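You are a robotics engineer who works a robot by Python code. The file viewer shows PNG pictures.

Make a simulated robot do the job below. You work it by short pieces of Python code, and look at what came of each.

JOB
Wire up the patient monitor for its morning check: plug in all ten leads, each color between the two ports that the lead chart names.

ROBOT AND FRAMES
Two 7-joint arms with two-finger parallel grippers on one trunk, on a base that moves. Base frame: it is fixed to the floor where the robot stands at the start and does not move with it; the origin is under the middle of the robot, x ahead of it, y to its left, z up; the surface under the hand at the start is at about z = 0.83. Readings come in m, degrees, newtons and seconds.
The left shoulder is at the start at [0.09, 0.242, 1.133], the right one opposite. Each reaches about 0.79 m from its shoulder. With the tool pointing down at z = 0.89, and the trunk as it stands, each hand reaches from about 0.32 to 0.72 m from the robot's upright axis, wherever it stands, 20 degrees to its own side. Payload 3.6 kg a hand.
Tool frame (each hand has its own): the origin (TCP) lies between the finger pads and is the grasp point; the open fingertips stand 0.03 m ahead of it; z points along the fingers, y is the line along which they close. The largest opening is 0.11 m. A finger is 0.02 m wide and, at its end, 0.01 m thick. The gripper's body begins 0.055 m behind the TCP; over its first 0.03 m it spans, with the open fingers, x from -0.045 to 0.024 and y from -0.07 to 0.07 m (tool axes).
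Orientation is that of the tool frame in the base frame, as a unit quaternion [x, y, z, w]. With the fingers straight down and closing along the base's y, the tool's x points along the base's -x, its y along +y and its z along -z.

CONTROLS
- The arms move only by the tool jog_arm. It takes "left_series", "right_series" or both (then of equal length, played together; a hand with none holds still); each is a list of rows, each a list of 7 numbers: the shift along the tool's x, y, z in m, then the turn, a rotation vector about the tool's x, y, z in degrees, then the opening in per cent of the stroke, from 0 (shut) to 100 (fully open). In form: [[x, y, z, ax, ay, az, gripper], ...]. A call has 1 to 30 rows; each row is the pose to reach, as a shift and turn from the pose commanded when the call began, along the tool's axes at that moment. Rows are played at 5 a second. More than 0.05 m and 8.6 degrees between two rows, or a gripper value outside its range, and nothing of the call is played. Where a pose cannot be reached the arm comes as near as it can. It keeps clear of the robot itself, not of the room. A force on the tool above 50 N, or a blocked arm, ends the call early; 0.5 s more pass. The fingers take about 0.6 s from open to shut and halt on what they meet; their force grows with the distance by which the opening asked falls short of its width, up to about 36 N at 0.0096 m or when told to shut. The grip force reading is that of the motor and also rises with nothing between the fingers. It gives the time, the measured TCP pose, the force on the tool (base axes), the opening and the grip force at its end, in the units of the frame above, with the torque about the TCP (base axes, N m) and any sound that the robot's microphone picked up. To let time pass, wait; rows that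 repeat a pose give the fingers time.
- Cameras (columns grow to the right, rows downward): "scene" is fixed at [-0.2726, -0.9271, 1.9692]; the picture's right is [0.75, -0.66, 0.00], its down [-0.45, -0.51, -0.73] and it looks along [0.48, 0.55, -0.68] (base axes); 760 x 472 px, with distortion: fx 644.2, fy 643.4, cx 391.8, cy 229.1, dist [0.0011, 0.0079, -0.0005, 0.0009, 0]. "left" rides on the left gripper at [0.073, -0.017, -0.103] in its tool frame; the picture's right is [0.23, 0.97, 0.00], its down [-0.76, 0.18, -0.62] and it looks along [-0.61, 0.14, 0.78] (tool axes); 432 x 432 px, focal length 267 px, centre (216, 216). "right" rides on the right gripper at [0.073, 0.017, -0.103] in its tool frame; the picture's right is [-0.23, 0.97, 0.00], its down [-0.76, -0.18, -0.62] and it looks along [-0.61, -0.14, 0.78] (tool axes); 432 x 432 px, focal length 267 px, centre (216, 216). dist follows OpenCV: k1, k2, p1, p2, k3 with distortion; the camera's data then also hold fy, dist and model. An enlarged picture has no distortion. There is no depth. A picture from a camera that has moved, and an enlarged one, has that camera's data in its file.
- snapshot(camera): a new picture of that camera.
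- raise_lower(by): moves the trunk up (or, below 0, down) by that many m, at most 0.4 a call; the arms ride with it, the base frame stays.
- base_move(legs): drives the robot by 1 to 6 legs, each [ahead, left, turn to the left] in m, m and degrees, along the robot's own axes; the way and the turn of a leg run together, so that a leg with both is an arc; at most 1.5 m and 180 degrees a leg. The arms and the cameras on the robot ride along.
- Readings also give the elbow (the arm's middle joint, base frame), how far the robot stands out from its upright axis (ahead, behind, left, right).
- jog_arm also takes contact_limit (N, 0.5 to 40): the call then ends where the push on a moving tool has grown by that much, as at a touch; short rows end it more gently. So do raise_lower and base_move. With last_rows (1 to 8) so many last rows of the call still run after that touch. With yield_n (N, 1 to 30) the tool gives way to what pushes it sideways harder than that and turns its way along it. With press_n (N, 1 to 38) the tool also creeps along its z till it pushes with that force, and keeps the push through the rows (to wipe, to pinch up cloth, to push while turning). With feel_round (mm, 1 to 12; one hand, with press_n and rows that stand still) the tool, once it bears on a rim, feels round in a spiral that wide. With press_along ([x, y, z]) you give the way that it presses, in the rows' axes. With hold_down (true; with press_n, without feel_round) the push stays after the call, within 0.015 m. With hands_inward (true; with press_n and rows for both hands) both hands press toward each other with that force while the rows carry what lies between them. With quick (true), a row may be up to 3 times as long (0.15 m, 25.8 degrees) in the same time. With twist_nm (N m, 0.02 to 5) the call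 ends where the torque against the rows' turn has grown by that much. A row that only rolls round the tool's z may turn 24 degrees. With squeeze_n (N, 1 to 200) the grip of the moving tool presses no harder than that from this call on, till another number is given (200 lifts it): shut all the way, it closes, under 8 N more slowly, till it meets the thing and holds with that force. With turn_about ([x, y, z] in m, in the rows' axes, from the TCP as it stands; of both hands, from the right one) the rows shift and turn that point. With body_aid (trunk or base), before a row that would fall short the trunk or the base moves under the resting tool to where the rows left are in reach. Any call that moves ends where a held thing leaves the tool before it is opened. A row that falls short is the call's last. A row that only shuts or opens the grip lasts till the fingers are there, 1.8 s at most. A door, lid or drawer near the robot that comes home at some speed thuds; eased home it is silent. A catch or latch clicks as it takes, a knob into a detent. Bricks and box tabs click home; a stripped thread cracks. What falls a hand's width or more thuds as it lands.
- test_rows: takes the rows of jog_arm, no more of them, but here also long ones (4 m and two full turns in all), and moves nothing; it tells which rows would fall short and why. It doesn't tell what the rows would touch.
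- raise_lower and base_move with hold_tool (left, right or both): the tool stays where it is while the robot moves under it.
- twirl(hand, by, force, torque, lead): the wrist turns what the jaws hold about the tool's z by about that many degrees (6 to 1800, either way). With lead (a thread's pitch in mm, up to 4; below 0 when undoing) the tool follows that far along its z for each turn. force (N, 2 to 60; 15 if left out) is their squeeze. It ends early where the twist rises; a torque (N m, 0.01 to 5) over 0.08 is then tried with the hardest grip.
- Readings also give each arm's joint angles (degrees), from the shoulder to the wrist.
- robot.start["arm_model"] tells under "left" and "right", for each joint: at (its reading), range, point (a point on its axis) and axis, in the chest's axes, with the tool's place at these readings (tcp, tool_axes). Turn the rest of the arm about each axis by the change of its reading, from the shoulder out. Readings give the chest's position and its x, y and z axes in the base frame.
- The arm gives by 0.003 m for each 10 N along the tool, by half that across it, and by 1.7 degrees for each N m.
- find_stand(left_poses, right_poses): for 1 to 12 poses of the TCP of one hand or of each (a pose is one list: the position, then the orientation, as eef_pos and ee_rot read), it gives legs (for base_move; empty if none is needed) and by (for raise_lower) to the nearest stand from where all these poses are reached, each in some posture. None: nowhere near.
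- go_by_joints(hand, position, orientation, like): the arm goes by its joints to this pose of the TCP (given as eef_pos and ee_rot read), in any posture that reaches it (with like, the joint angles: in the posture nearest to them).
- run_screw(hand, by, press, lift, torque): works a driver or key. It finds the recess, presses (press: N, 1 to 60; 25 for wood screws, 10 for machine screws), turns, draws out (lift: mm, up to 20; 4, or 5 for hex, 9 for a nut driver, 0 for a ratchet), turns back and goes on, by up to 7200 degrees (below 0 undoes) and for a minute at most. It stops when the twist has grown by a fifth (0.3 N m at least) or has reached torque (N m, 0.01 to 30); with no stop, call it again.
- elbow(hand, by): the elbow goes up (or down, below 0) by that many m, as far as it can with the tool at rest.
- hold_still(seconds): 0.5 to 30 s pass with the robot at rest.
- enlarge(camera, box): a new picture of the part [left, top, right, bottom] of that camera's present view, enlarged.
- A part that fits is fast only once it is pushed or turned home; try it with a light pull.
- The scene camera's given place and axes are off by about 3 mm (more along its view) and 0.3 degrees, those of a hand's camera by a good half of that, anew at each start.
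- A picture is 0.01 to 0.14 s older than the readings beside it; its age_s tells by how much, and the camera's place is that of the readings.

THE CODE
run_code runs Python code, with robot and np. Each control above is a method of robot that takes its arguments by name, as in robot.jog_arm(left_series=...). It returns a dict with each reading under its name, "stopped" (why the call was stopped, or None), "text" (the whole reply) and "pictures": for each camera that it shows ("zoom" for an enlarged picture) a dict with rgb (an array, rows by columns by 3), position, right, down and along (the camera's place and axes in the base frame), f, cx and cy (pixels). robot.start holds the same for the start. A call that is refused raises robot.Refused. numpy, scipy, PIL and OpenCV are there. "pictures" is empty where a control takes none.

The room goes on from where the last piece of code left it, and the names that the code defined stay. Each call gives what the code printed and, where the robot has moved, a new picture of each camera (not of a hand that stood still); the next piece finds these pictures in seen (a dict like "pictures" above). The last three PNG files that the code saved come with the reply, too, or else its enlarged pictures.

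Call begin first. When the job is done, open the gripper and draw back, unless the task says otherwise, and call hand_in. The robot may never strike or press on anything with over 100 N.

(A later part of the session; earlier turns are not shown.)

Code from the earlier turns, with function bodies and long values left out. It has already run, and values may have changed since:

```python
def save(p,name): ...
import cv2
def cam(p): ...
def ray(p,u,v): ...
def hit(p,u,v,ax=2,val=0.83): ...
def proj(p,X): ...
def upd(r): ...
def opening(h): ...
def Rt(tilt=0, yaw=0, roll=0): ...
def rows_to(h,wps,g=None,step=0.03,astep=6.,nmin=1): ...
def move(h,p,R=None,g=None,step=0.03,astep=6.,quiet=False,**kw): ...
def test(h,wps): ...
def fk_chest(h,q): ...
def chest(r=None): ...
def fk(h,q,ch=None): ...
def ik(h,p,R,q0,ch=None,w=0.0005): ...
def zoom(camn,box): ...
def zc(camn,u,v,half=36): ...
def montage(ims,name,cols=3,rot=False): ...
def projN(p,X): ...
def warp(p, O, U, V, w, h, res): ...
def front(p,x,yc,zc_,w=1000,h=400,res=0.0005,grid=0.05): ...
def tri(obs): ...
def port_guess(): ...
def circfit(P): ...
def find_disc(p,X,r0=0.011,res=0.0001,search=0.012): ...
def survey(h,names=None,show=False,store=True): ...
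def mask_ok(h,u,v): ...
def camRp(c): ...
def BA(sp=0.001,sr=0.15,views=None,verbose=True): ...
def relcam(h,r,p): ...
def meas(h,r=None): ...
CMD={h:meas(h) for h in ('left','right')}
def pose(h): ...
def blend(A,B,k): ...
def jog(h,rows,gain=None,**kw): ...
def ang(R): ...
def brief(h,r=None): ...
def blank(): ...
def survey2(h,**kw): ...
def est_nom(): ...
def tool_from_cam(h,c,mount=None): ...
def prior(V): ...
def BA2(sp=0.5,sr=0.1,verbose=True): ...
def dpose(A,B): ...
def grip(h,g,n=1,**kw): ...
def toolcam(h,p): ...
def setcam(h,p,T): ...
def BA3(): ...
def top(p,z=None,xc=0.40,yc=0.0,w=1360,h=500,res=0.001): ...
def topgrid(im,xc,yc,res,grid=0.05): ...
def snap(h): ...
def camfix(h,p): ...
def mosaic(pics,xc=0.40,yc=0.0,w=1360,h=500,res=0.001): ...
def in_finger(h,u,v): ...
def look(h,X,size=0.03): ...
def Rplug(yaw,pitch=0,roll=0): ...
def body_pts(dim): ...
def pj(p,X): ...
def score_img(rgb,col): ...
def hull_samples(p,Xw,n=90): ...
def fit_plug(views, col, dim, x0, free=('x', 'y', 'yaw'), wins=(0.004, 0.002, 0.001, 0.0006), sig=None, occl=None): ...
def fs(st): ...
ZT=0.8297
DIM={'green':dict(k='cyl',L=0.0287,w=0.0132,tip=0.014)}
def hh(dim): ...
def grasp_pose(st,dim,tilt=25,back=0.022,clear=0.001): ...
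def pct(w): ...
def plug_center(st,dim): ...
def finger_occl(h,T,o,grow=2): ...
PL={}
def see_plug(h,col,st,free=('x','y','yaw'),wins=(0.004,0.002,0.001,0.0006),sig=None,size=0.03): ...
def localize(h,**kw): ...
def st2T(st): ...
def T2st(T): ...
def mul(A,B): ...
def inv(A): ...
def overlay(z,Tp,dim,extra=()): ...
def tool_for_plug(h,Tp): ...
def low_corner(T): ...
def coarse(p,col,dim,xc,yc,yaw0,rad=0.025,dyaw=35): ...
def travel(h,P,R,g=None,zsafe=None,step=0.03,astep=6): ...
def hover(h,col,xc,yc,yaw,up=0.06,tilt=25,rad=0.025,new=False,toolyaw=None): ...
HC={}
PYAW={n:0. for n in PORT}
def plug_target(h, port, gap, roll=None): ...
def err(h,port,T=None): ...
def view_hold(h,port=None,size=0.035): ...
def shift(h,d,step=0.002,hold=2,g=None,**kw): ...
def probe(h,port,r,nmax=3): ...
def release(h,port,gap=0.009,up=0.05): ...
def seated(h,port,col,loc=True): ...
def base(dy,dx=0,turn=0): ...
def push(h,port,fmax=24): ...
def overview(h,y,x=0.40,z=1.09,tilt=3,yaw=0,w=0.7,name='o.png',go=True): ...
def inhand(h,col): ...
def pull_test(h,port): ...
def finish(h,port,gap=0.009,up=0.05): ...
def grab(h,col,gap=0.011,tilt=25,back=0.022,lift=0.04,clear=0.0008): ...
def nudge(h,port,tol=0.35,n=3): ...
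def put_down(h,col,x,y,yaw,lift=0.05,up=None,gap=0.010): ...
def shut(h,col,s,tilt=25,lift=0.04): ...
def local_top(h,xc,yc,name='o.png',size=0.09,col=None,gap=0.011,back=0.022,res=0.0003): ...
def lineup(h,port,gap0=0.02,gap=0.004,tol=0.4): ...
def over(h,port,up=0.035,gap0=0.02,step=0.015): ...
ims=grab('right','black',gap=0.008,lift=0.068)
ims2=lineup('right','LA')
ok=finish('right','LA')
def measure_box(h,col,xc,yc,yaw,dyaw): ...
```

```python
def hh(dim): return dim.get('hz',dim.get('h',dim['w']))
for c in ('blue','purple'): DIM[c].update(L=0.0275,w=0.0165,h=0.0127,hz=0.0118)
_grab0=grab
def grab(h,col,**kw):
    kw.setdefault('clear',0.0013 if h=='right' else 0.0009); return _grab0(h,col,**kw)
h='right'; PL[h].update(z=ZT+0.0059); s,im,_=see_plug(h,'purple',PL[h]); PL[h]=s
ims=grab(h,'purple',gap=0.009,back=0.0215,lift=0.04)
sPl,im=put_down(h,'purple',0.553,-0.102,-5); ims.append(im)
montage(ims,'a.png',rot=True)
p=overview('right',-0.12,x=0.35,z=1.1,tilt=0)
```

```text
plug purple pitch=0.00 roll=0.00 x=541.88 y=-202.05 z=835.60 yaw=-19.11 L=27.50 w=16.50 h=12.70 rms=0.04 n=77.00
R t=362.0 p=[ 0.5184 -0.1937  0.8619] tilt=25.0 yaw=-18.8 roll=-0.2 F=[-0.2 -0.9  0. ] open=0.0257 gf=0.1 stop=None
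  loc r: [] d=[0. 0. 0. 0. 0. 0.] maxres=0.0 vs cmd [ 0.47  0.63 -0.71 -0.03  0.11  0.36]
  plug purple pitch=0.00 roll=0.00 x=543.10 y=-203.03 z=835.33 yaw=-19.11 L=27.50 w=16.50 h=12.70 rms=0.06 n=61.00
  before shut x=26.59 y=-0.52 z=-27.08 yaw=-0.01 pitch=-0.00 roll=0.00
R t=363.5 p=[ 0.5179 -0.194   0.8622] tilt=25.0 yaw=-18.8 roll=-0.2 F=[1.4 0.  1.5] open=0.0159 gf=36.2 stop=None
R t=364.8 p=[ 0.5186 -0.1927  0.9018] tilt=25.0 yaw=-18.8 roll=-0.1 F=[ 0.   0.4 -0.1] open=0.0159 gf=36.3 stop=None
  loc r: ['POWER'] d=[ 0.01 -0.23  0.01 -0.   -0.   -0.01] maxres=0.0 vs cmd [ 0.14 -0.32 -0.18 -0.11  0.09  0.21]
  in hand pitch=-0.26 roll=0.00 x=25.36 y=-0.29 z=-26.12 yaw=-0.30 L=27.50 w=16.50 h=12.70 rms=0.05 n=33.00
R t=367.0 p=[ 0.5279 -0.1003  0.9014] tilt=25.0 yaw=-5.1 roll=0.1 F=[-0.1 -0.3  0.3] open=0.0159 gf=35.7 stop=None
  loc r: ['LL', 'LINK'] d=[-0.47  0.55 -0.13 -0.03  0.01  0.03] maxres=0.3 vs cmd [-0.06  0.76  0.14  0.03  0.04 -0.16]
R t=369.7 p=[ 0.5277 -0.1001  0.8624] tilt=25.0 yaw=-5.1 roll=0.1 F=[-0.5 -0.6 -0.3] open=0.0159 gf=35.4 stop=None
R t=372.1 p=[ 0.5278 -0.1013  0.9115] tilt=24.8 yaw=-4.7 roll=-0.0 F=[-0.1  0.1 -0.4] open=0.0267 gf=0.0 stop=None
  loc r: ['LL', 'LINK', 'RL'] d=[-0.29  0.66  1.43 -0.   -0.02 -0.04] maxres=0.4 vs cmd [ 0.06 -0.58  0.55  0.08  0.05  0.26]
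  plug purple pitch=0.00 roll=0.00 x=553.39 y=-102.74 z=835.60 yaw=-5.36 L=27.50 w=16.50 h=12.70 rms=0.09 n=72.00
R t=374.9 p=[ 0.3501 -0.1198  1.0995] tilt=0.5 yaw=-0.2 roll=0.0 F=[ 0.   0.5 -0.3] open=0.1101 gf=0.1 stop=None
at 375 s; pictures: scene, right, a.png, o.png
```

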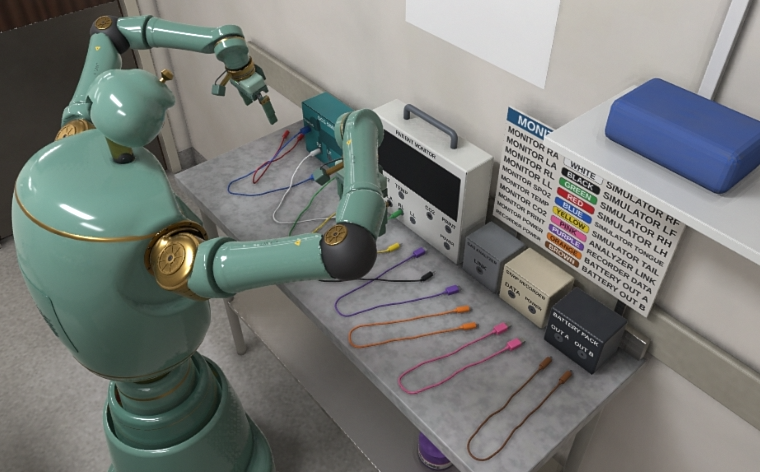

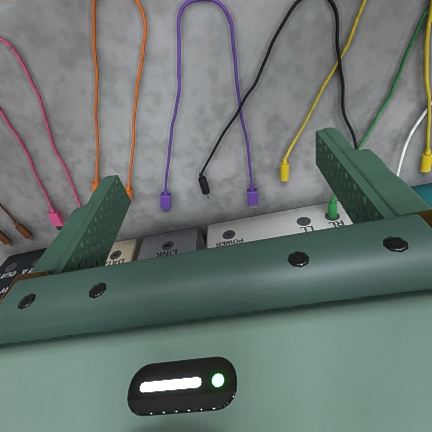

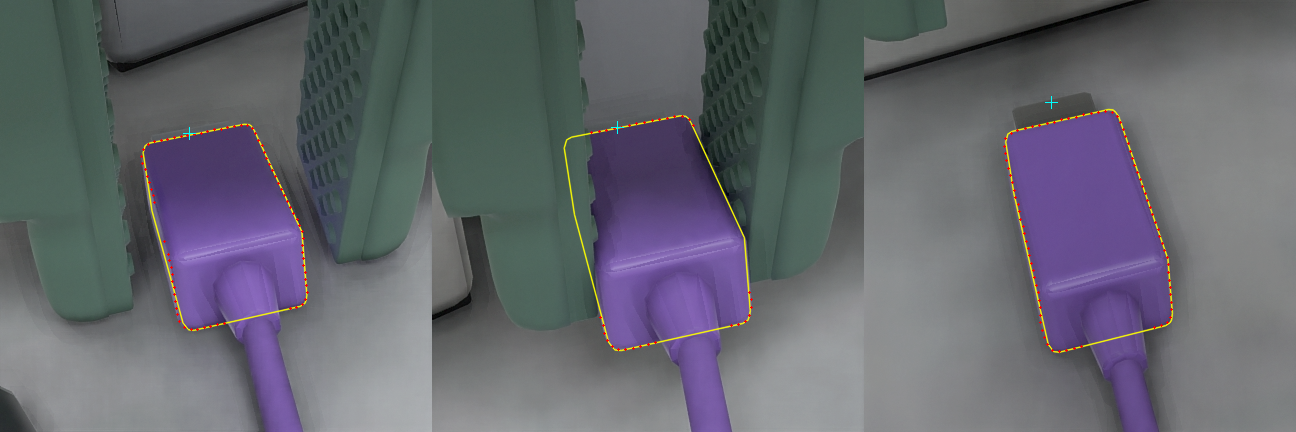

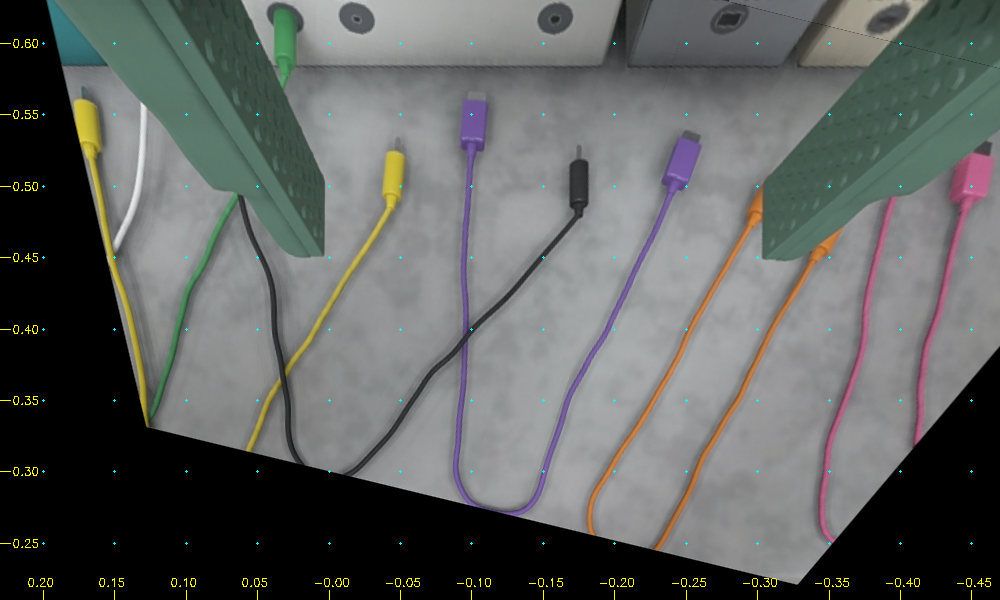

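```python
h='left'
s,im=hover(h,'blue',0.53,0.321,-5,rad=0.015)
local_top(h,0.52,0.31,col='blue',gap=0.010,size=0.08)
montage([im],'a.png',rot=True)
```

```text
L t=377.2 p=[0.5184 0.3213 0.9219] tilt=24.6 yaw=-5.0 roll=0.4 F=[ 0.3  0.2 -0.3] open=0.0298 gf=0.1 stop=None
  loc l: ['LF', 'LH', 'RH'] d=[ 0.17  0.68 -0.1   0.04 -0.   -0.  ] maxres=0.7 vs cmd [-0.07  0.29  0.05  0.09  0.11  0.02]
  plug blue pitch=0.00 roll=0.00 x=542.39 y=319.86 z=835.60 yaw=-8.68 L=27.50 w=16.50 h=12.70 rms=0.06 n=59.00
at 378 s; pictures: scene, left, o.png, a.png
```

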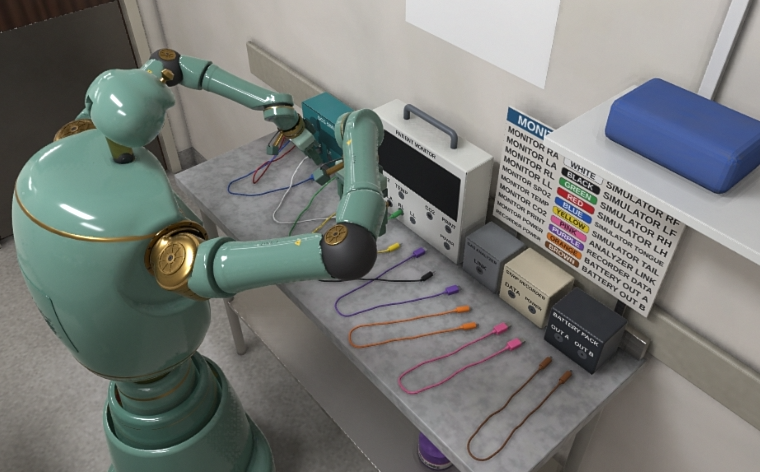

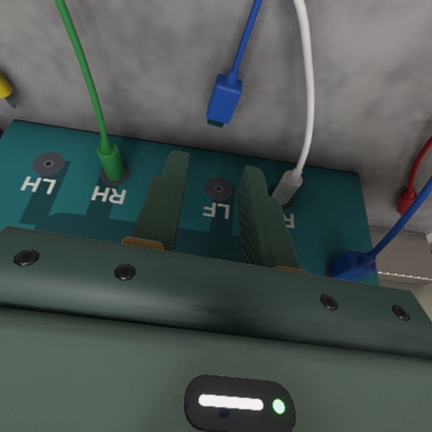

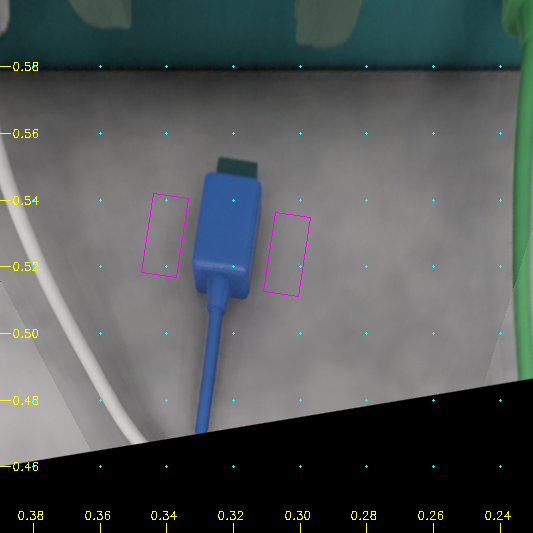

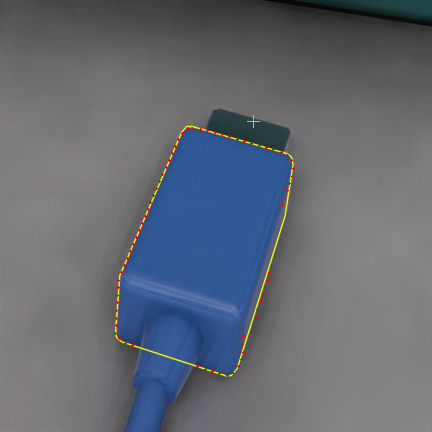

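```python
ims=grab(h,'blue',gap=0.010,back=0.0215,lift=0.015)
sUr,im=put_down(h,'blue',0.556,0.285,-8,lift=0.06); ims.append(im)
montage(ims,'a.png',rot=True)
travel('left',(0.40,0.48,1.10),Rt(20,10),g=100)
s,im=hover('right','black',0.50,-0.175,0,rad=0.015)
montage([im],'b.png',rot=True)
```

```text
L t=380.2 p=[0.5167 0.3214 0.8632] tilt=24.9 yaw=-8.9 roll=0.1 F=[-0.7 -0.7 -1.5] open=0.0268 gf=0.0 stop=None
  loc l: [] d=[0. 0. 0. 0. 0. 0.] maxres=0.0 vs cmd [-0.85 -1.78  0.5   0.13  0.1  -0.18]
  plug blue pitch=0.00 roll=0.00 x=544.24 y=319.87 z=835.22 yaw=-8.95 L=27.50 w=16.50 h=12.70 rms=0.08 n=64.00
  before shut x=26.94 y=0.29 z=-26.79 yaw=-0.27 pitch=-0.00 roll=-0.00
L t=381.7 p=[0.5172 0.3214 0.8637] tilt=24.9 yaw=-8.9 roll=0.1 F=[-1.   0.4  0.4] open=0.0157 gf=35.9 stop=None
L t=382.6 p=[0.5174 0.3229 0.8767] tilt=24.9 yaw=-8.8 roll=-0.0 F=[ 1.1 -0.2  0.3] open=0.0157 gf=36.0 stop=None
  loc l: [] d=[0. 0. 0. 0. 0. 0.] maxres=0.0 vs cmd [-0.37 -0.37 -0.17  0.04  0.13 -0.12]
  in hand pitch=0.13 roll=0.00 x=26.87 y=0.65 z=-26.69 yaw=0.52 L=27.50 w=16.50 h=12.70 rms=0.05 n=35.00
L t=384.0 p=[0.5287 0.2873 0.8771] tilt=24.9 yaw=-8.5 roll=-0.0 F=[-0.3  0.1  0.1] open=0.0157 gf=36.2 stop=None
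  loc l: [] d=[0. 0. 0. 0. 0. 0.] maxres=0.0 vs cmd [-0.37  0.53 -0.27 -0.01  0.08 -0.22]
L t=386.0 p=[0.5288 0.2881 0.8625] tilt=25.3 yaw=-7.8 roll=-0.4 F=[-0.2 -0.3 -0.9] open=0.0157 gf=36.0 stop=None
L t=388.5 p=[0.5292 0.2871 0.9241] tilt=25.1 yaw=-7.8 roll=-0.4 F=[-1.   0.2  0.7] open=0.0264 gf=0.0 stop=None
  loc l: ['LH', 'RF'] d=[-0.53  1.06 -0.17  0.03  0.01  0.05] maxres=0.9 vs cmd [-0.58  0.38 -0.12 -0.23 -0.04  0.16]
  plug blue pitch=0.00 roll=0.00 x=554.17 y=284.27 z=835.60 yaw=-11.63 L=27.50 w=16.50 h=12.70 rms=0.05 n=59.00
L t=391.4 p=[0.3993 0.478  1.1011] tilt=20.0 yaw=9.6 roll=0.2 F=[-0.2  0.2  0.1] open=0.1095 gf=0.0 stop=None
R t=393.4 p=[ 0.4879 -0.1733  0.9222] tilt=25.1 yaw=-0.0 roll=0.0 F=[0.6 0.1 0. ] open=0.0262 gf=0.0 stop=None
  loc r: ['LL', 'DATA'] d=[-0.09  0.39  0.57  0.01 -0.02  0.03] maxres=0.2 vs cmd [-1.5   1.18  0.5  -0.02 -0.16  0.01]
  plug black pitch=0.00 roll=0.00 x=512.62 y=-174.09 z=836.23 yaw=-0.08 L=28.88 w=13.05 rms=0.03 n=80.00
at 394 s; pictures: scene, right, left, a.png, b.png
```

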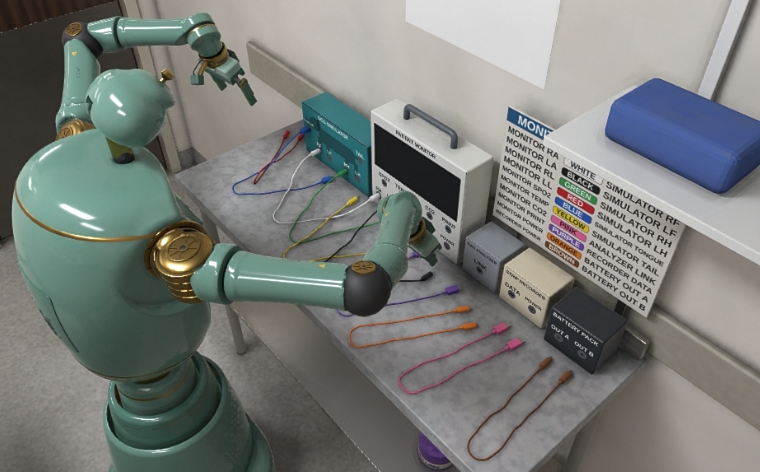

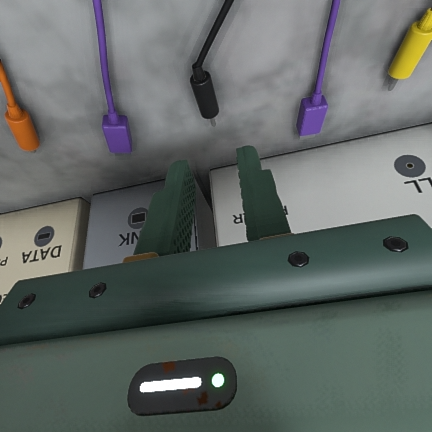

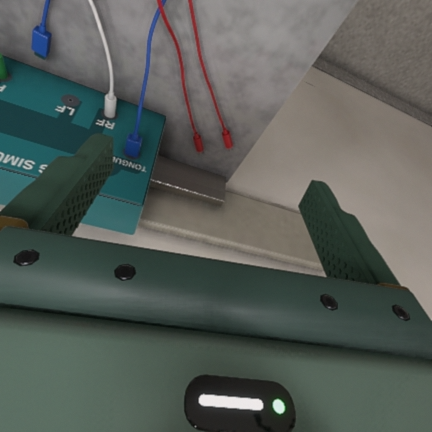

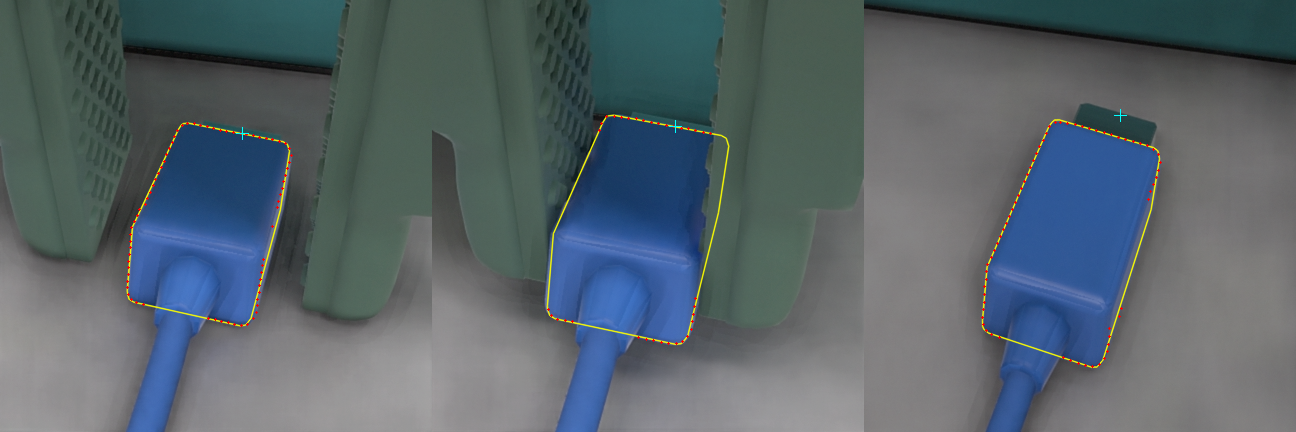

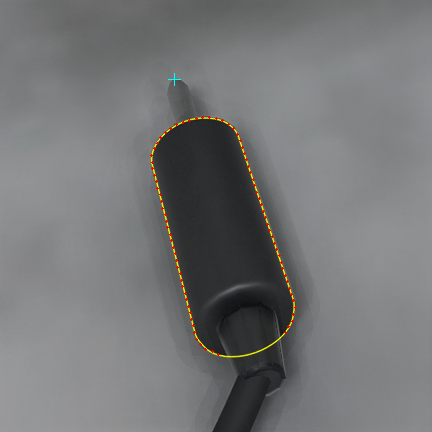

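```python
h='right'
ims=grab(h,'black',lift=0.05)
travel(h,(0.46,-0.10,1.02),Rt(25,0),step=0.015)
travel(h,(0.46,0.12,1.04),Rt(25,0),step=0.015)
montage(ims,'a.png',rot=True)
P,R=tool_for_plug(h,plug_target(h,'LF',-0.024)); print(test(h,[((0.5,0.33,0.95),Rt(25)),(P,R)]))
```

```text
R t=396.5 p=[ 0.4872 -0.1757  0.8614] tilt=25.1 yaw=-0.0 roll=-0.1 F=[0.6 0.5 0.8] open=0.0244 gf=0.0 stop=None
  loc r: [] d=[0. 0. 0. 0. 0. 0.] maxres=0.0 vs cmd [ 0.51 -1.24 -0.82 -0.09 -0.08  0.07]
  plug black pitch=0.00 roll=0.00 x=512.65 y=-173.03 z=836.46 yaw=-0.28 L=28.88 w=13.05 rms=0.06 n=79.00
  before shut x=25.64 y=1.06 z=-25.95 yaw=-0.20 pitch=-0.00 roll=0.00
R t=398.0 p=[ 0.4874 -0.1759  0.8614] tilt=25.1 yaw=-0.5 roll=-0.0 F=[-0.2 -0.6  2.1] open=0.0119 gf=35.6 stop=None
R t=399.4 p=[ 0.4875 -0.176   0.9116] tilt=25.1 yaw=-0.6 roll=0.0 F=[ 0.6 -0.2  1.9] open=0.0119 gf=36.0 stop=None
  loc r: ['LINK', 'DATA'] d=[-0.64 -0.55  0.03 -0.06  0.01 -0.05] maxres=0.2 vs cmd [ 0.49 -1.3  -0.16 -0.02 -0.03 -0.35]
  in hand pitch=0.05 roll=0.00 x=24.48 y=-0.21 z=-25.10 yaw=-0.25 L=28.88 w=13.05 rms=0.03 n=26.00
R t=402.2 p=[ 0.4592 -0.0989  1.0188] tilt=25.1 yaw=-0.0 roll=-0.1 F=[ 0.2  0.1 -0.7] open=0.0119 gf=36.1 stop=None
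R t=405.6 p=[0.4588 0.1199 1.039 ] tilt=25.0 yaw=0.2 roll=-0.0 F=[ 0.4  0.1 -0.9] open=0.0119 gf=36.4 stop=None
right hand would fall short: row 5, 6, 7 (row 5: joint 2 at its end (1 is at the shoulder); short by 0.027 m and 0.0 degrees; no clear posture reaches the last pose from here; it does with the base 0.071 m ahead and 0.071 to the left; with body_aid the robot looks for a place from which the rows are in reach)
at 406 s; pictures: scene, right, a.png
```

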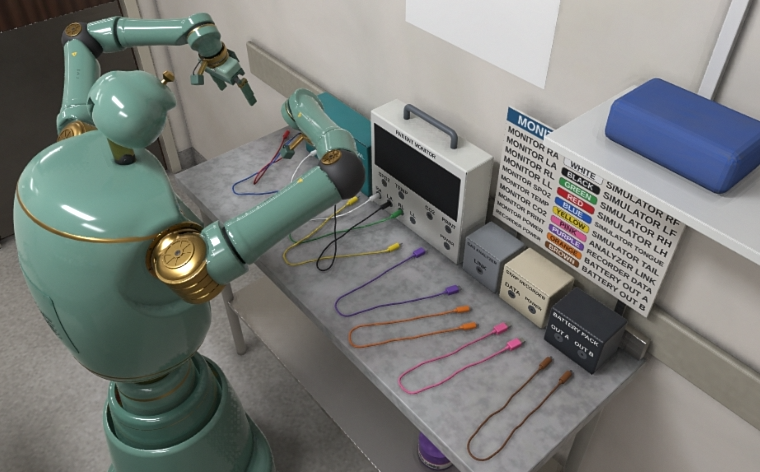

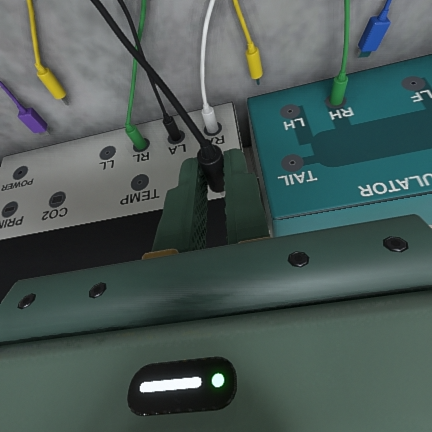

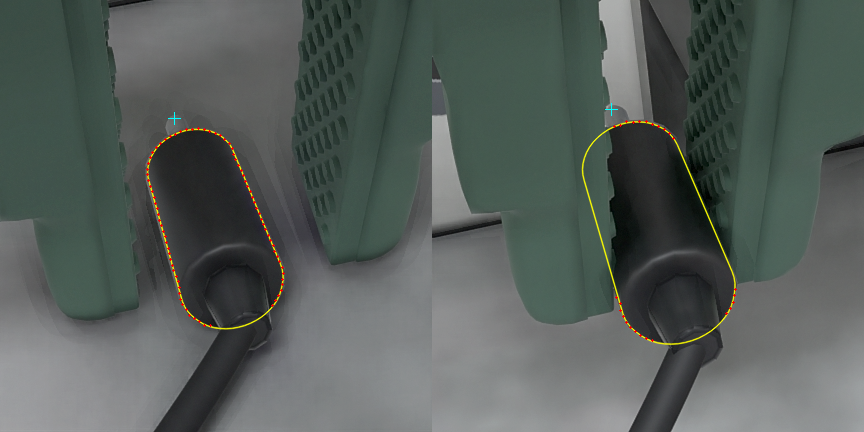

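```python
def base(dy,dx=0,turn=0,**kw):
    r=upd(robot.base_move(legs=[[float(dx),float(dy),float(turn)]],**kw)); st_=r['stopped']; upd(robot.hold_still(seconds=0.5))
    for hh_ in ('left','right'): CMD[hh_]=meas(hh_)
    print('base',r['robot x, y, heading'],st_); brief('right'); brief('left')
base(0.17,contact_limit=8)
P,R=tool_for_plug(h,plug_target(h,'LF',-0.024)); print(test(h,[((0.5,0.33,0.95),Rt(25)),(P,R)]))
```

```text
base [-0.1014, 0.3192, 0.1] None
R t=410.1 p=[0.4605 0.2891 1.04  ] tilt=25.0 yaw=0.3 roll=-0.1 F=[-0.5 -0.8 -0.5] open=0.0119 gf=36.1 stop=None
L t=410.1 p=[0.3997 0.6487 1.101 ] tilt=19.9 yaw=9.6 roll=0.4 F=[ 0.3  0.5 -0.3] open=0.1095 gf=0.0 stop=None
every row is in reach
at 410 s; pictures: scene, right, left
```

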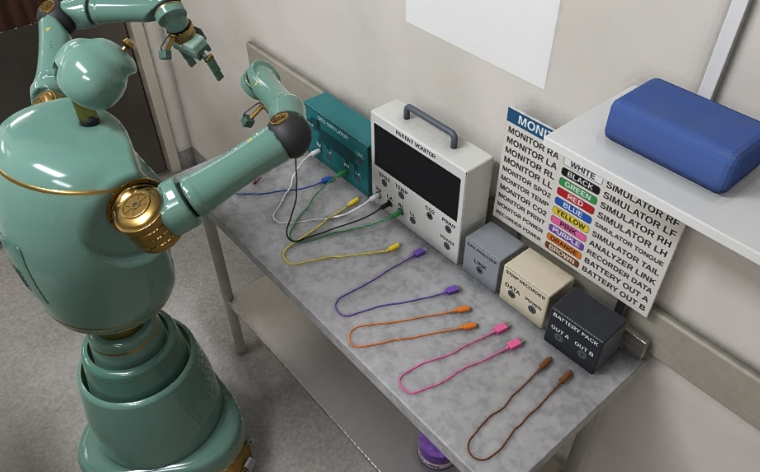

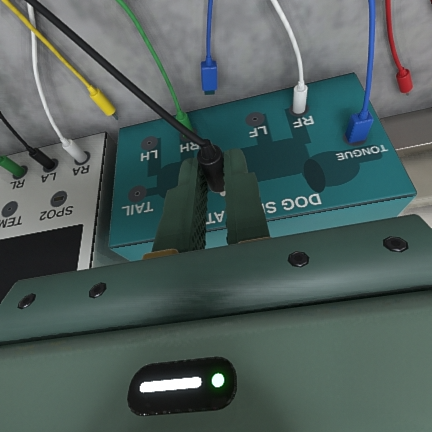

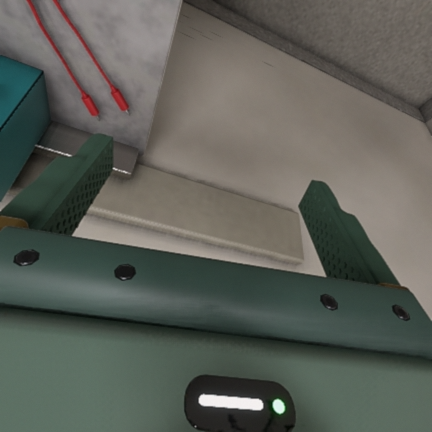

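```python
travel(h,(0.47,0.325,0.97),Rt(25,0),step=0.012)
over(h,'LF',up=0.03)
ims2=lineup(h,'LF')
montage(ims2,'a.png',rot=True,cols=4)
```

```text
R t=411.9 p=[0.4696 0.3252 0.9695] tilt=25.0 yaw=0.3 roll=-0.1 F=[ 0.3  1.  -0.5] open=0.0119 gf=36.3 stop=None
R t=413.3 p=[0.5254 0.3284 0.9243] tilt=24.8 yaw=0.5 roll=0.1 F=[0.  0.2 0.1] open=0.0119 gf=35.7 stop=None
R t=414.3 p=[0.5251 0.3289 0.893 ] tilt=25.0 yaw=0.3 roll=-0.1 F=[ 0.   0.2 -0.6] open=0.0119 gf=35.8 stop=None
  loc r: ['LH', 'RF', 'RH'] d=[-0.82  1.36  0.6  -0.04 -0.01  0.07] maxres=0.9 vs cmd [-1.51  2.5  -0.51 -0.07 -0.05  0.17]
  in hand pitch=-0.13 roll=0.00 x=24.60 y=-0.28 z=-25.21 yaw=-0.20 L=28.88 w=13.05 rms=0.04 n=24.00
  err [-21.37   2.53  -0.63   0.23  -0.14  -0.07]
  loc r: ['LH', 'RF', 'RH'] d=[-0.08  0.73  0.42 -0.05 -0.01  0.08] maxres=1.0 vs cmd [-0.13 -1.2   0.47  0.3  -0.07 -0.24]
  err [-4.11 -1.23  0.52 -0.24  0.07  0.3 ]
  loc r: ['LH', 'RF', 'RH'] d=[-0.39  1.73 -0.31 -0.06  0.01  0.12] maxres=1.1 vs cmd [ 0.46  0.72 -0.35  0.01 -0.02 -0.  ]
  err [-3.63  0.35 -0.19 -0.24  0.08  0.31]
R t=417.4 p=[0.5409 0.3274 0.8948] tilt=25.2 yaw=-0.1 roll=0.4 F=[1.2 0.9 0. ] open=0.0119 gf=36.6 stop=None
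at 417 s; pictures: scene, right, a.png
```

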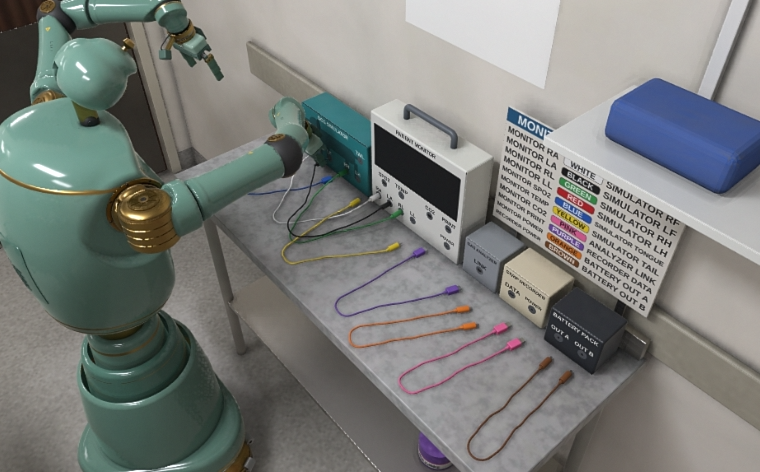

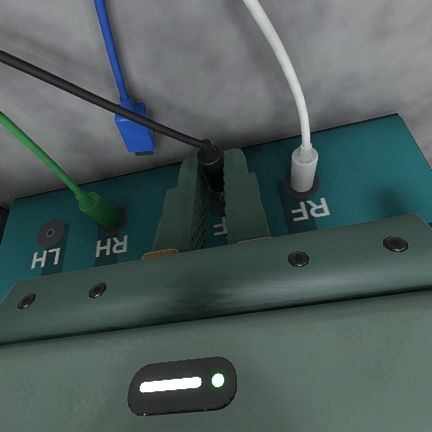

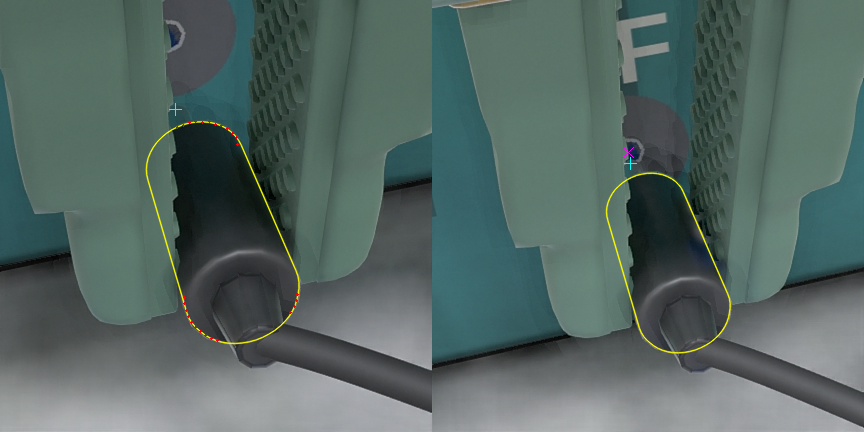

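```python
ok=finish('right','LF')
if ok:
    p=overview('right',0.25,x=0.37,z=1.1,tilt=2)
```

```text
F [-2.1, -0.4, -1.2] cmd 4.0 true [ 3.24  0.1   0.08 -0.28  0.02  0.28] 3 None
  F [-4.0, -1.3, -1.4] cmd 7.0 true [ 4.97  0.11 -0.01 -0.32 -0.29  0.23] 3 None
  F [-4.6, 0.0, 0.7] cmd 9.0 true [ 7.71  0.09  0.06 -0.33 -0.08  0.3 ] 3 None
  F [-5.4, -0.3, 0.4] cmd 11.0 true [ 8.08  0.08  0.06 -0.28 -0.18  0.35] 3 None
  F [-8.2, -1.0, 1.0] cmd 13.0 true [ 9.21  0.07  0.05 -0.25 -0.36  0.32] 3 None
  F [-12.1, -2.0, 1.2] cmd 15.0 true [10.29  0.09 -0.06 -0.4  -0.58  0.22] 3 None
  > heard: snap
  F [-8.8, -2.9, 1.6] cmd 17.0 true [13.56  0.08 -0.04 -0.49 -0.37  0.19] 3 None
  F [-11.5, -2.6, 0.9] cmd 19.0 true [14.09  0.09  0.02 -0.38 -0.56  0.19] 3 None
  F [-16.9, -2.8, 0.9] cmd 21.0 true [14.15  0.1  -0.   -0.37 -0.87  0.23] 3 None
depth 14.15 F 16.9 snap True
  F [-1.4, -0.2, 0.4] cmd 14.45 true [14.16  0.1   0.09 -0.28  0.01  0.28] 3 None
  F [4.5, 0.7, 0.7] cmd 12.25 true [14.04  0.09  0.14 -0.23  0.5   0.34] 3 None
  F [1.5, 0.4, 1.3] cmd 14.45 true [13.96  0.07  0.15 -0.11  0.21  0.38] 3 None
pull ok True
R t=431.8 p=[0.5592 0.3283 0.8942] tilt=25.1 yaw=-0.0 roll=-0.1 F=[-0.2 -0.7 -0.2] open=0.0220 gf=0.1 stop=None
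R t=433.8 p=[0.5407 0.328  0.9448] tilt=25.1 yaw=-0.1 roll=-0.1 F=[ 0.7 -0.4  0.4] open=0.0220 gf=0.1 stop=None
  loc r: ['LH', 'TONGUE', 'LF', 'RF', 'RH'] d=[-0.89  1.22  0.22 -0.04 -0.01  0.14] maxres=1.4 vs cmd [ 0.54 -0.    0.22 -0.39  0.18  0.05]
  seated LF black front-port mm [0.24 0.08 0.  ] pitch=0.25 roll=0.00 x=583.87 y=328.85 z=869.49 yaw=-0.19 L=28.88 w=13.05 rms=0.05 n=78.00
R t=436.6 p=[0.3702 0.2479 1.0992] tilt=2.4 yaw=-0.2 roll=0.2 F=[-0.4 -0.5  0.2] open=0.1100 gf=0.1 stop=None
at 437 s; pictures: scene, right, a.png, o.png
```

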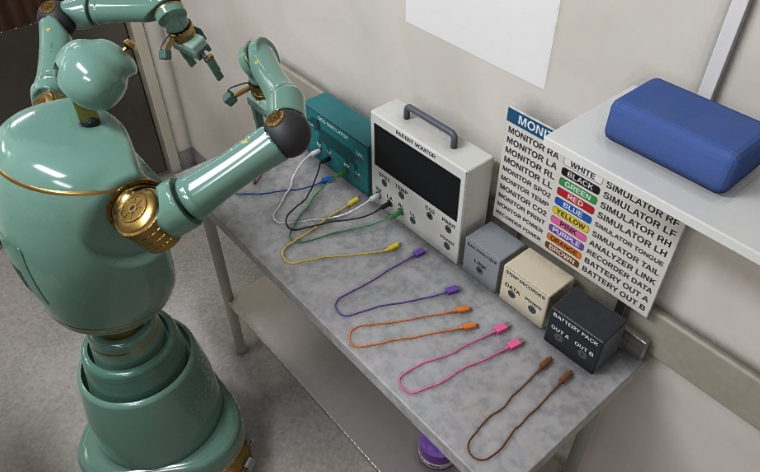

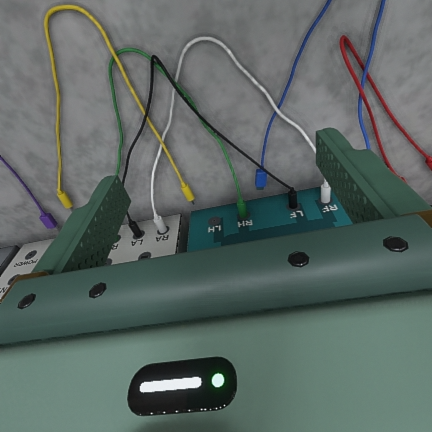

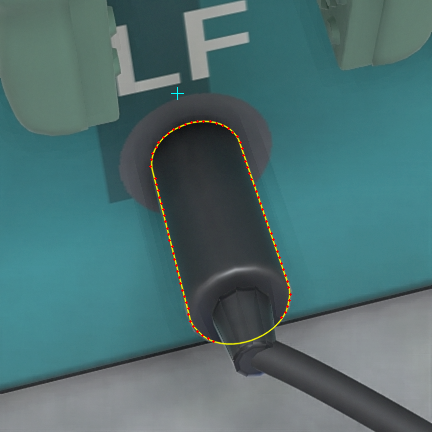

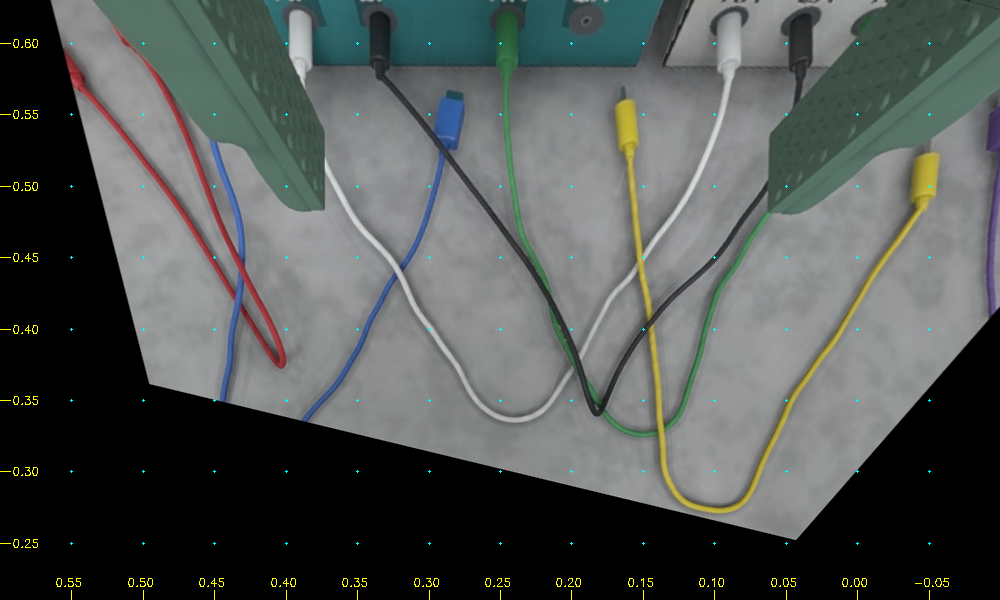

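```python
def pull_test(h,port):
    ax=Rplug(PYAW[port])[:,0]
    r=shift(h,-ax*0.002); e=probe(h,port,r); ok=e[0]>HC[h]['depth']-0.45
    r=shift(h,ax*0.0065); probe(h,port,r)
    r=shift(h,-ax*0.004); probe(h,port,r); print('pull ok',ok); return ok
h='right'
travel(h,(0.42,0.0,1.02),Rt(20))
s,im=hover(h,'yellow',0.505,-0.046,-3,rad=0.015)
local_top(h,0.505,-0.046,col='yellow',size=0.07)
ims=grab(h,'yellow',lift=0.09)
ims2=lineup(h,'TEMP')
montage(ims+ims2,'a.png',rot=True,cols=4)
```

```text
R t=439.3 p=[ 0.4193 -0.0016  1.0177] tilt=19.8 yaw=0.1 roll=0.1 F=[ 0.6  0.7 -0.6] open=0.1100 gf=0.1 stop=None
R t=440.8 p=[ 0.4929 -0.0464  0.92  ] tilt=24.8 yaw=-2.8 roll=0.3 F=[-0.2  0.1  1.2] open=0.0266 gf=0.1 stop=None
  loc r: ['POWER', 'RL', 'LA', 'LINK'] d=[-0.28  0.57  0.31 -0.03 -0.01 -0.05] maxres=0.3 vs cmd [-1.26 -0.31 -0.29  0.14  0.04  0.17]
  plug yellow pitch=0.00 roll=0.00 x=517.75 y=-44.87 z=836.47 yaw=-5.69 L=28.66 w=13.55 rms=0.04 n=81.00
R t=444.0 p=[ 0.4933 -0.0436  0.8622] tilt=25.1 yaw=-5.9 roll=0.0 F=[ 0.7 -0.4 -0.1] open=0.0246 gf=0.0 stop=None
  loc r: [] d=[0. 0. 0. 0. 0. 0.] maxres=0.0 vs cmd [ 1.15 -0.4   0.41  0.02 -0.07 -0.15]
  plug yellow pitch=0.00 roll=0.00 x=516.58 y=-45.21 z=836.30 yaw=-5.43 L=28.66 w=13.55 rms=0.13 n=71.00
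  before shut x=24.48 y=-0.45 z=-26.11 yaw=0.26 pitch=-0.00 roll=-0.00
R t=445.5 p=[ 0.4937 -0.0433  0.8627] tilt=25.0 yaw=-6.0 roll=0.0 F=[0.7 0.3 0. ] open=0.0123 gf=36.0 stop=None
R t=447.8 p=[ 0.4914 -0.0416  0.9531] tilt=25.0 yaw=-6.0 roll=0.0 F=[0.2 0.8 0.3] open=0.0123 gf=36.5 stop=None
  loc r: ['TEMP', 'POWER', 'RL', 'LA', 'LINK'] d=[ 0.81  0.25 -0.18 -0.01 -0.01  0.  ] maxres=1.0 vs cmd [ 0.82  1.24 -0.11 -0.04 -0.03 -0.14]
  in hand pitch=-0.61 roll=0.00 x=24.68 y=-0.22 z=-26.66 yaw=0.36 L=28.66 w=13.55 rms=0.05 n=32.00
R t=450.0 p=[0.5251 0.0176 0.9502] tilt=25.8 yaw=-0.7 roll=-0.3 F=[-0.5  0.   0. ] open=0.0123 gf=35.6 stop=None
  loc r: ['SPO2', 'CO2', 'LL', 'PRINT', 'POWER'] d=[-0.5   0.41 -0.28 -0.01 -0.08  0.  ] maxres=1.5 vs cmd [-0.05  0.16 -0.42 -0.14 -0.18 -0.11]
  in hand pitch=-0.34 roll=0.00 x=24.27 y=-0.14 z=-26.36 yaw=-0.01 L=28.66 w=13.55 rms=0.06 n=32.00
  err [-20.24  -0.21  -0.12  -0.55   0.49  -0.22]
  loc r: ['SPO2', 'CO2', 'LL', 'POWER', 'LA'] d=[ 0.01  0.16  0.5  -0.01 -0.06  0.15] maxres=1.3 vs cmd [ 0.52 -0.37  0.32  0.12 -0.03 -0.04]
  err [-3.47 -0.34  0.34 -0.04  0.03  0.12]
  loc r: ['SPO2', 'CO2', 'LL', 'POWER', 'LA'] d=[ 0.14  0.17  0.48 -0.01 -0.07  0.13] maxres=1.2 vs cmd [ 0.03 -0.13  0.23 -0.   -0.01 -0.01]
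  err [-3.43 -0.24  0.34 -0.05  0.03  0.12]
  loc r: ['SPO2', 'CO2', 'LL', 'POWER', 'LA'] d=[ 0.14  0.15  0.48 -0.01 -0.07  0.14] maxres=1.3 vs cmd [-0.   -0.18  0.24 -0.   -0.    0.  ]
  err [-3.43 -0.25  0.34 -0.05  0.03  0.12]
  loc r: ['SPO2', 'CO2', 'LL', 'POWER', 'LA'] d=[ 0.09 -0.28  0.54 -0.06 -0.09  0.14] maxres=1.3 vs cmd [-0.2   0.56 -0.46  0.01  0.02  0.01]
  err [-3.64  0.49 -0.38 -0.04  0.01  0.12]
R t=455.1 p=[0.5409 0.0181 0.9499] tilt=25.3 yaw=-0.2 roll=0.2 F=[ 0.1 -1.  -0.7] open=0.0123 gf=35.4 stop=None
at 455 s; pictures: scene, right, o.png, a.png
```

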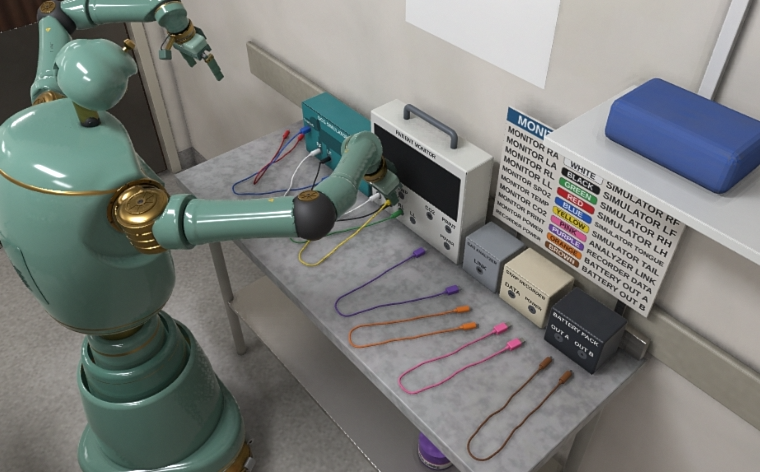

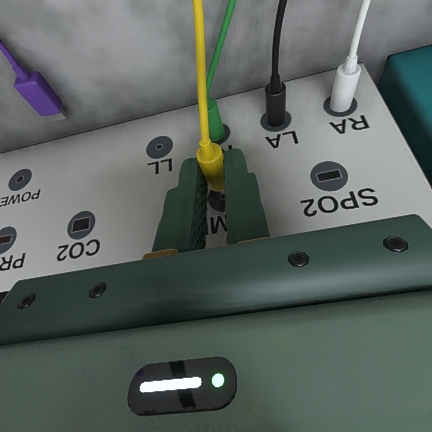

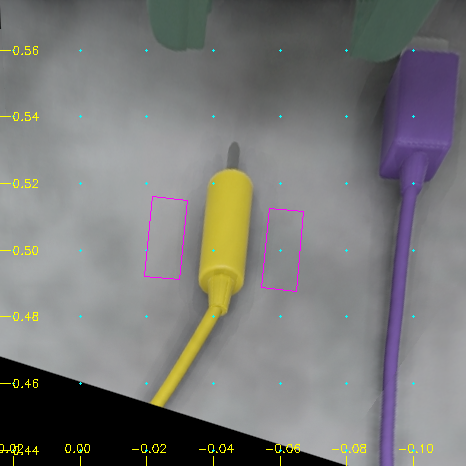

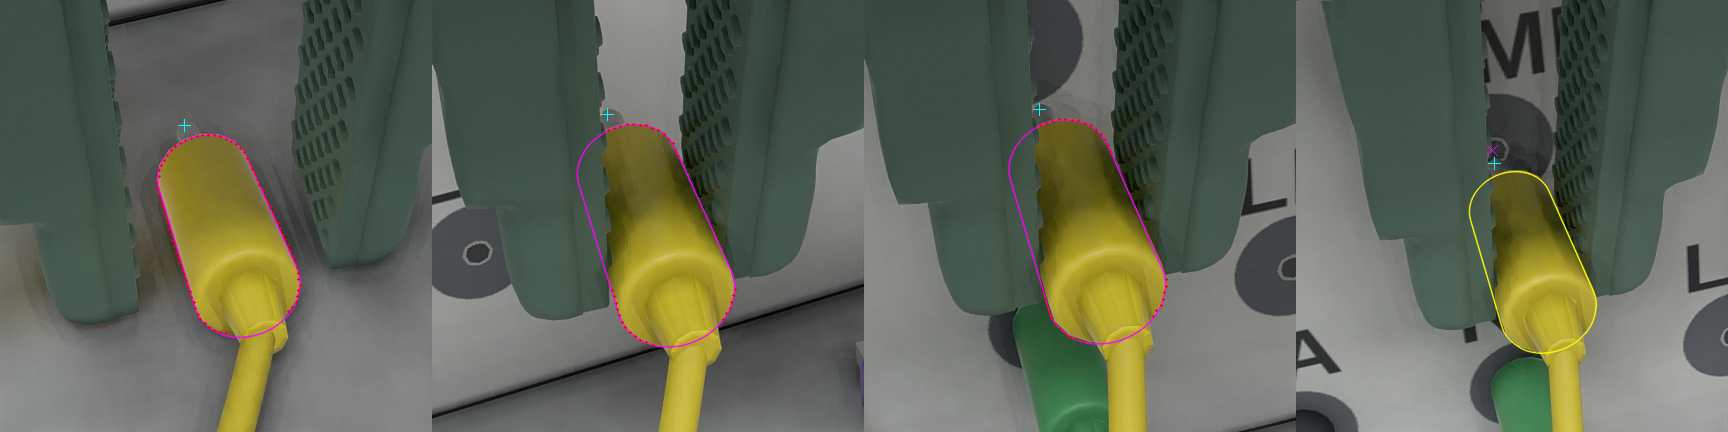

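```python
ok=finish('right','TEMP')
if ok:
    travel('right',(0.40,-0.03,1.08),Rt(20),g=100)
    p=overview('left',0.50,x=0.47,z=1.08,tilt=12,yaw=10,w=0.5)
```

```text
F [-2.9, 0.7, 1.6] cmd 4.0 true [ 3.88  0.2  -0.1  -0.02 -0.06  0.17] 3 None
  F [-2.8, 0.5, 0.0] cmd 7.0 true [ 6.16  0.24 -0.13 -0.1  -0.05  0.14] 3 None
  F [-5.5, -0.1, 0.8] cmd 10.0 true [ 8.1   0.26 -0.11 -0.12 -0.22  0.13] 3 None
  F [-6.6, -0.7, 0.8] cmd 12.0 true [ 9.06  0.25 -0.11 -0.13 -0.46  0.15] 3 None
  F [-10.6, 0.5, 1.4] cmd 14.0 true [ 9.79  0.27 -0.13 -0.18 -0.6   0.14] 3 None
  F [-9.6, 0.4, -0.1] cmd 16.0 true [12.41  0.22 -0.11 -0.13 -0.51  0.18] 3 None
  > heard: snap
  F [-10.0, 0.4, 0.6] cmd 18.0 true [14.13  0.24 -0.13 -0.12 -0.57  0.14] 3 None
  F [-14.9, -0.5, 0.9] cmd 20.0 true [14.19  0.28 -0.19 -0.19 -0.71  0.11] 3 None
depth 14.19 F 14.9 snap True
  F [-2.5, -1.0, 0.2] cmd 14.49 true [14.2   0.28 -0.12 -0.17 -0.14  0.08] 3 None
  F [2.5, -0.1, 1.9] cmd 12.49 true [14.11  0.26 -0.04 -0.08  0.23  0.08] 3 None
  F [-10.1, -0.5, 1.3] cmd 18.99 true [14.13  0.22 -0.12 -0.1  -0.45  0.14] 3 None
  F [-2.6, 0.8, 1.6] cmd 14.99 true [14.11  0.24 -0.07 -0.04 -0.17  0.15] 3 None
pull ok True
R t=469.8 p=[0.5594 0.0178 0.9498] tilt=25.2 yaw=0.0 roll=0.1 F=[0.6 0.7 0.6] open=0.0222 gf=0.0 stop=None
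R t=472.0 p=[0.5396 0.018  1.0009] tilt=25.2 yaw=0.0 roll=0.1 F=[-0.2  1.4  0.2] open=0.0222 gf=0.1 stop=None
  loc r: ['SPO2', 'CO2', 'LL', 'PRINT', 'TEMP'] d=[-0.56 -0.01 -0.05  0.    0.   -0.06] maxres=1.2 vs cmd [-0.07 -0.09  0.15  0.01  0.18 -0.04]
  seated TEMP yellow front-port mm [0.71 0.11 0.  ] pitch=0.71 roll=0.00 x=584.23 y=17.87 z=924.65 yaw=-0.14 L=28.66 w=13.55 rms=0.09 n=78.00
R t=474.1 p=[ 0.3993 -0.0308  1.0794] tilt=20.3 yaw=0.2 roll=-0.0 F=[-0.8 -0.4  0.1] open=0.1099 gf=0.1 stop=None
L t=475.8 p=[0.4678 0.4997 1.0813] tilt=11.8 yaw=10.0 roll=0.1 F=[-0.3  1.   0.3] open=0.1095 gf=0.0 stop=None
at 476 s; pictures: scene, right, left, a.png, o.png
```

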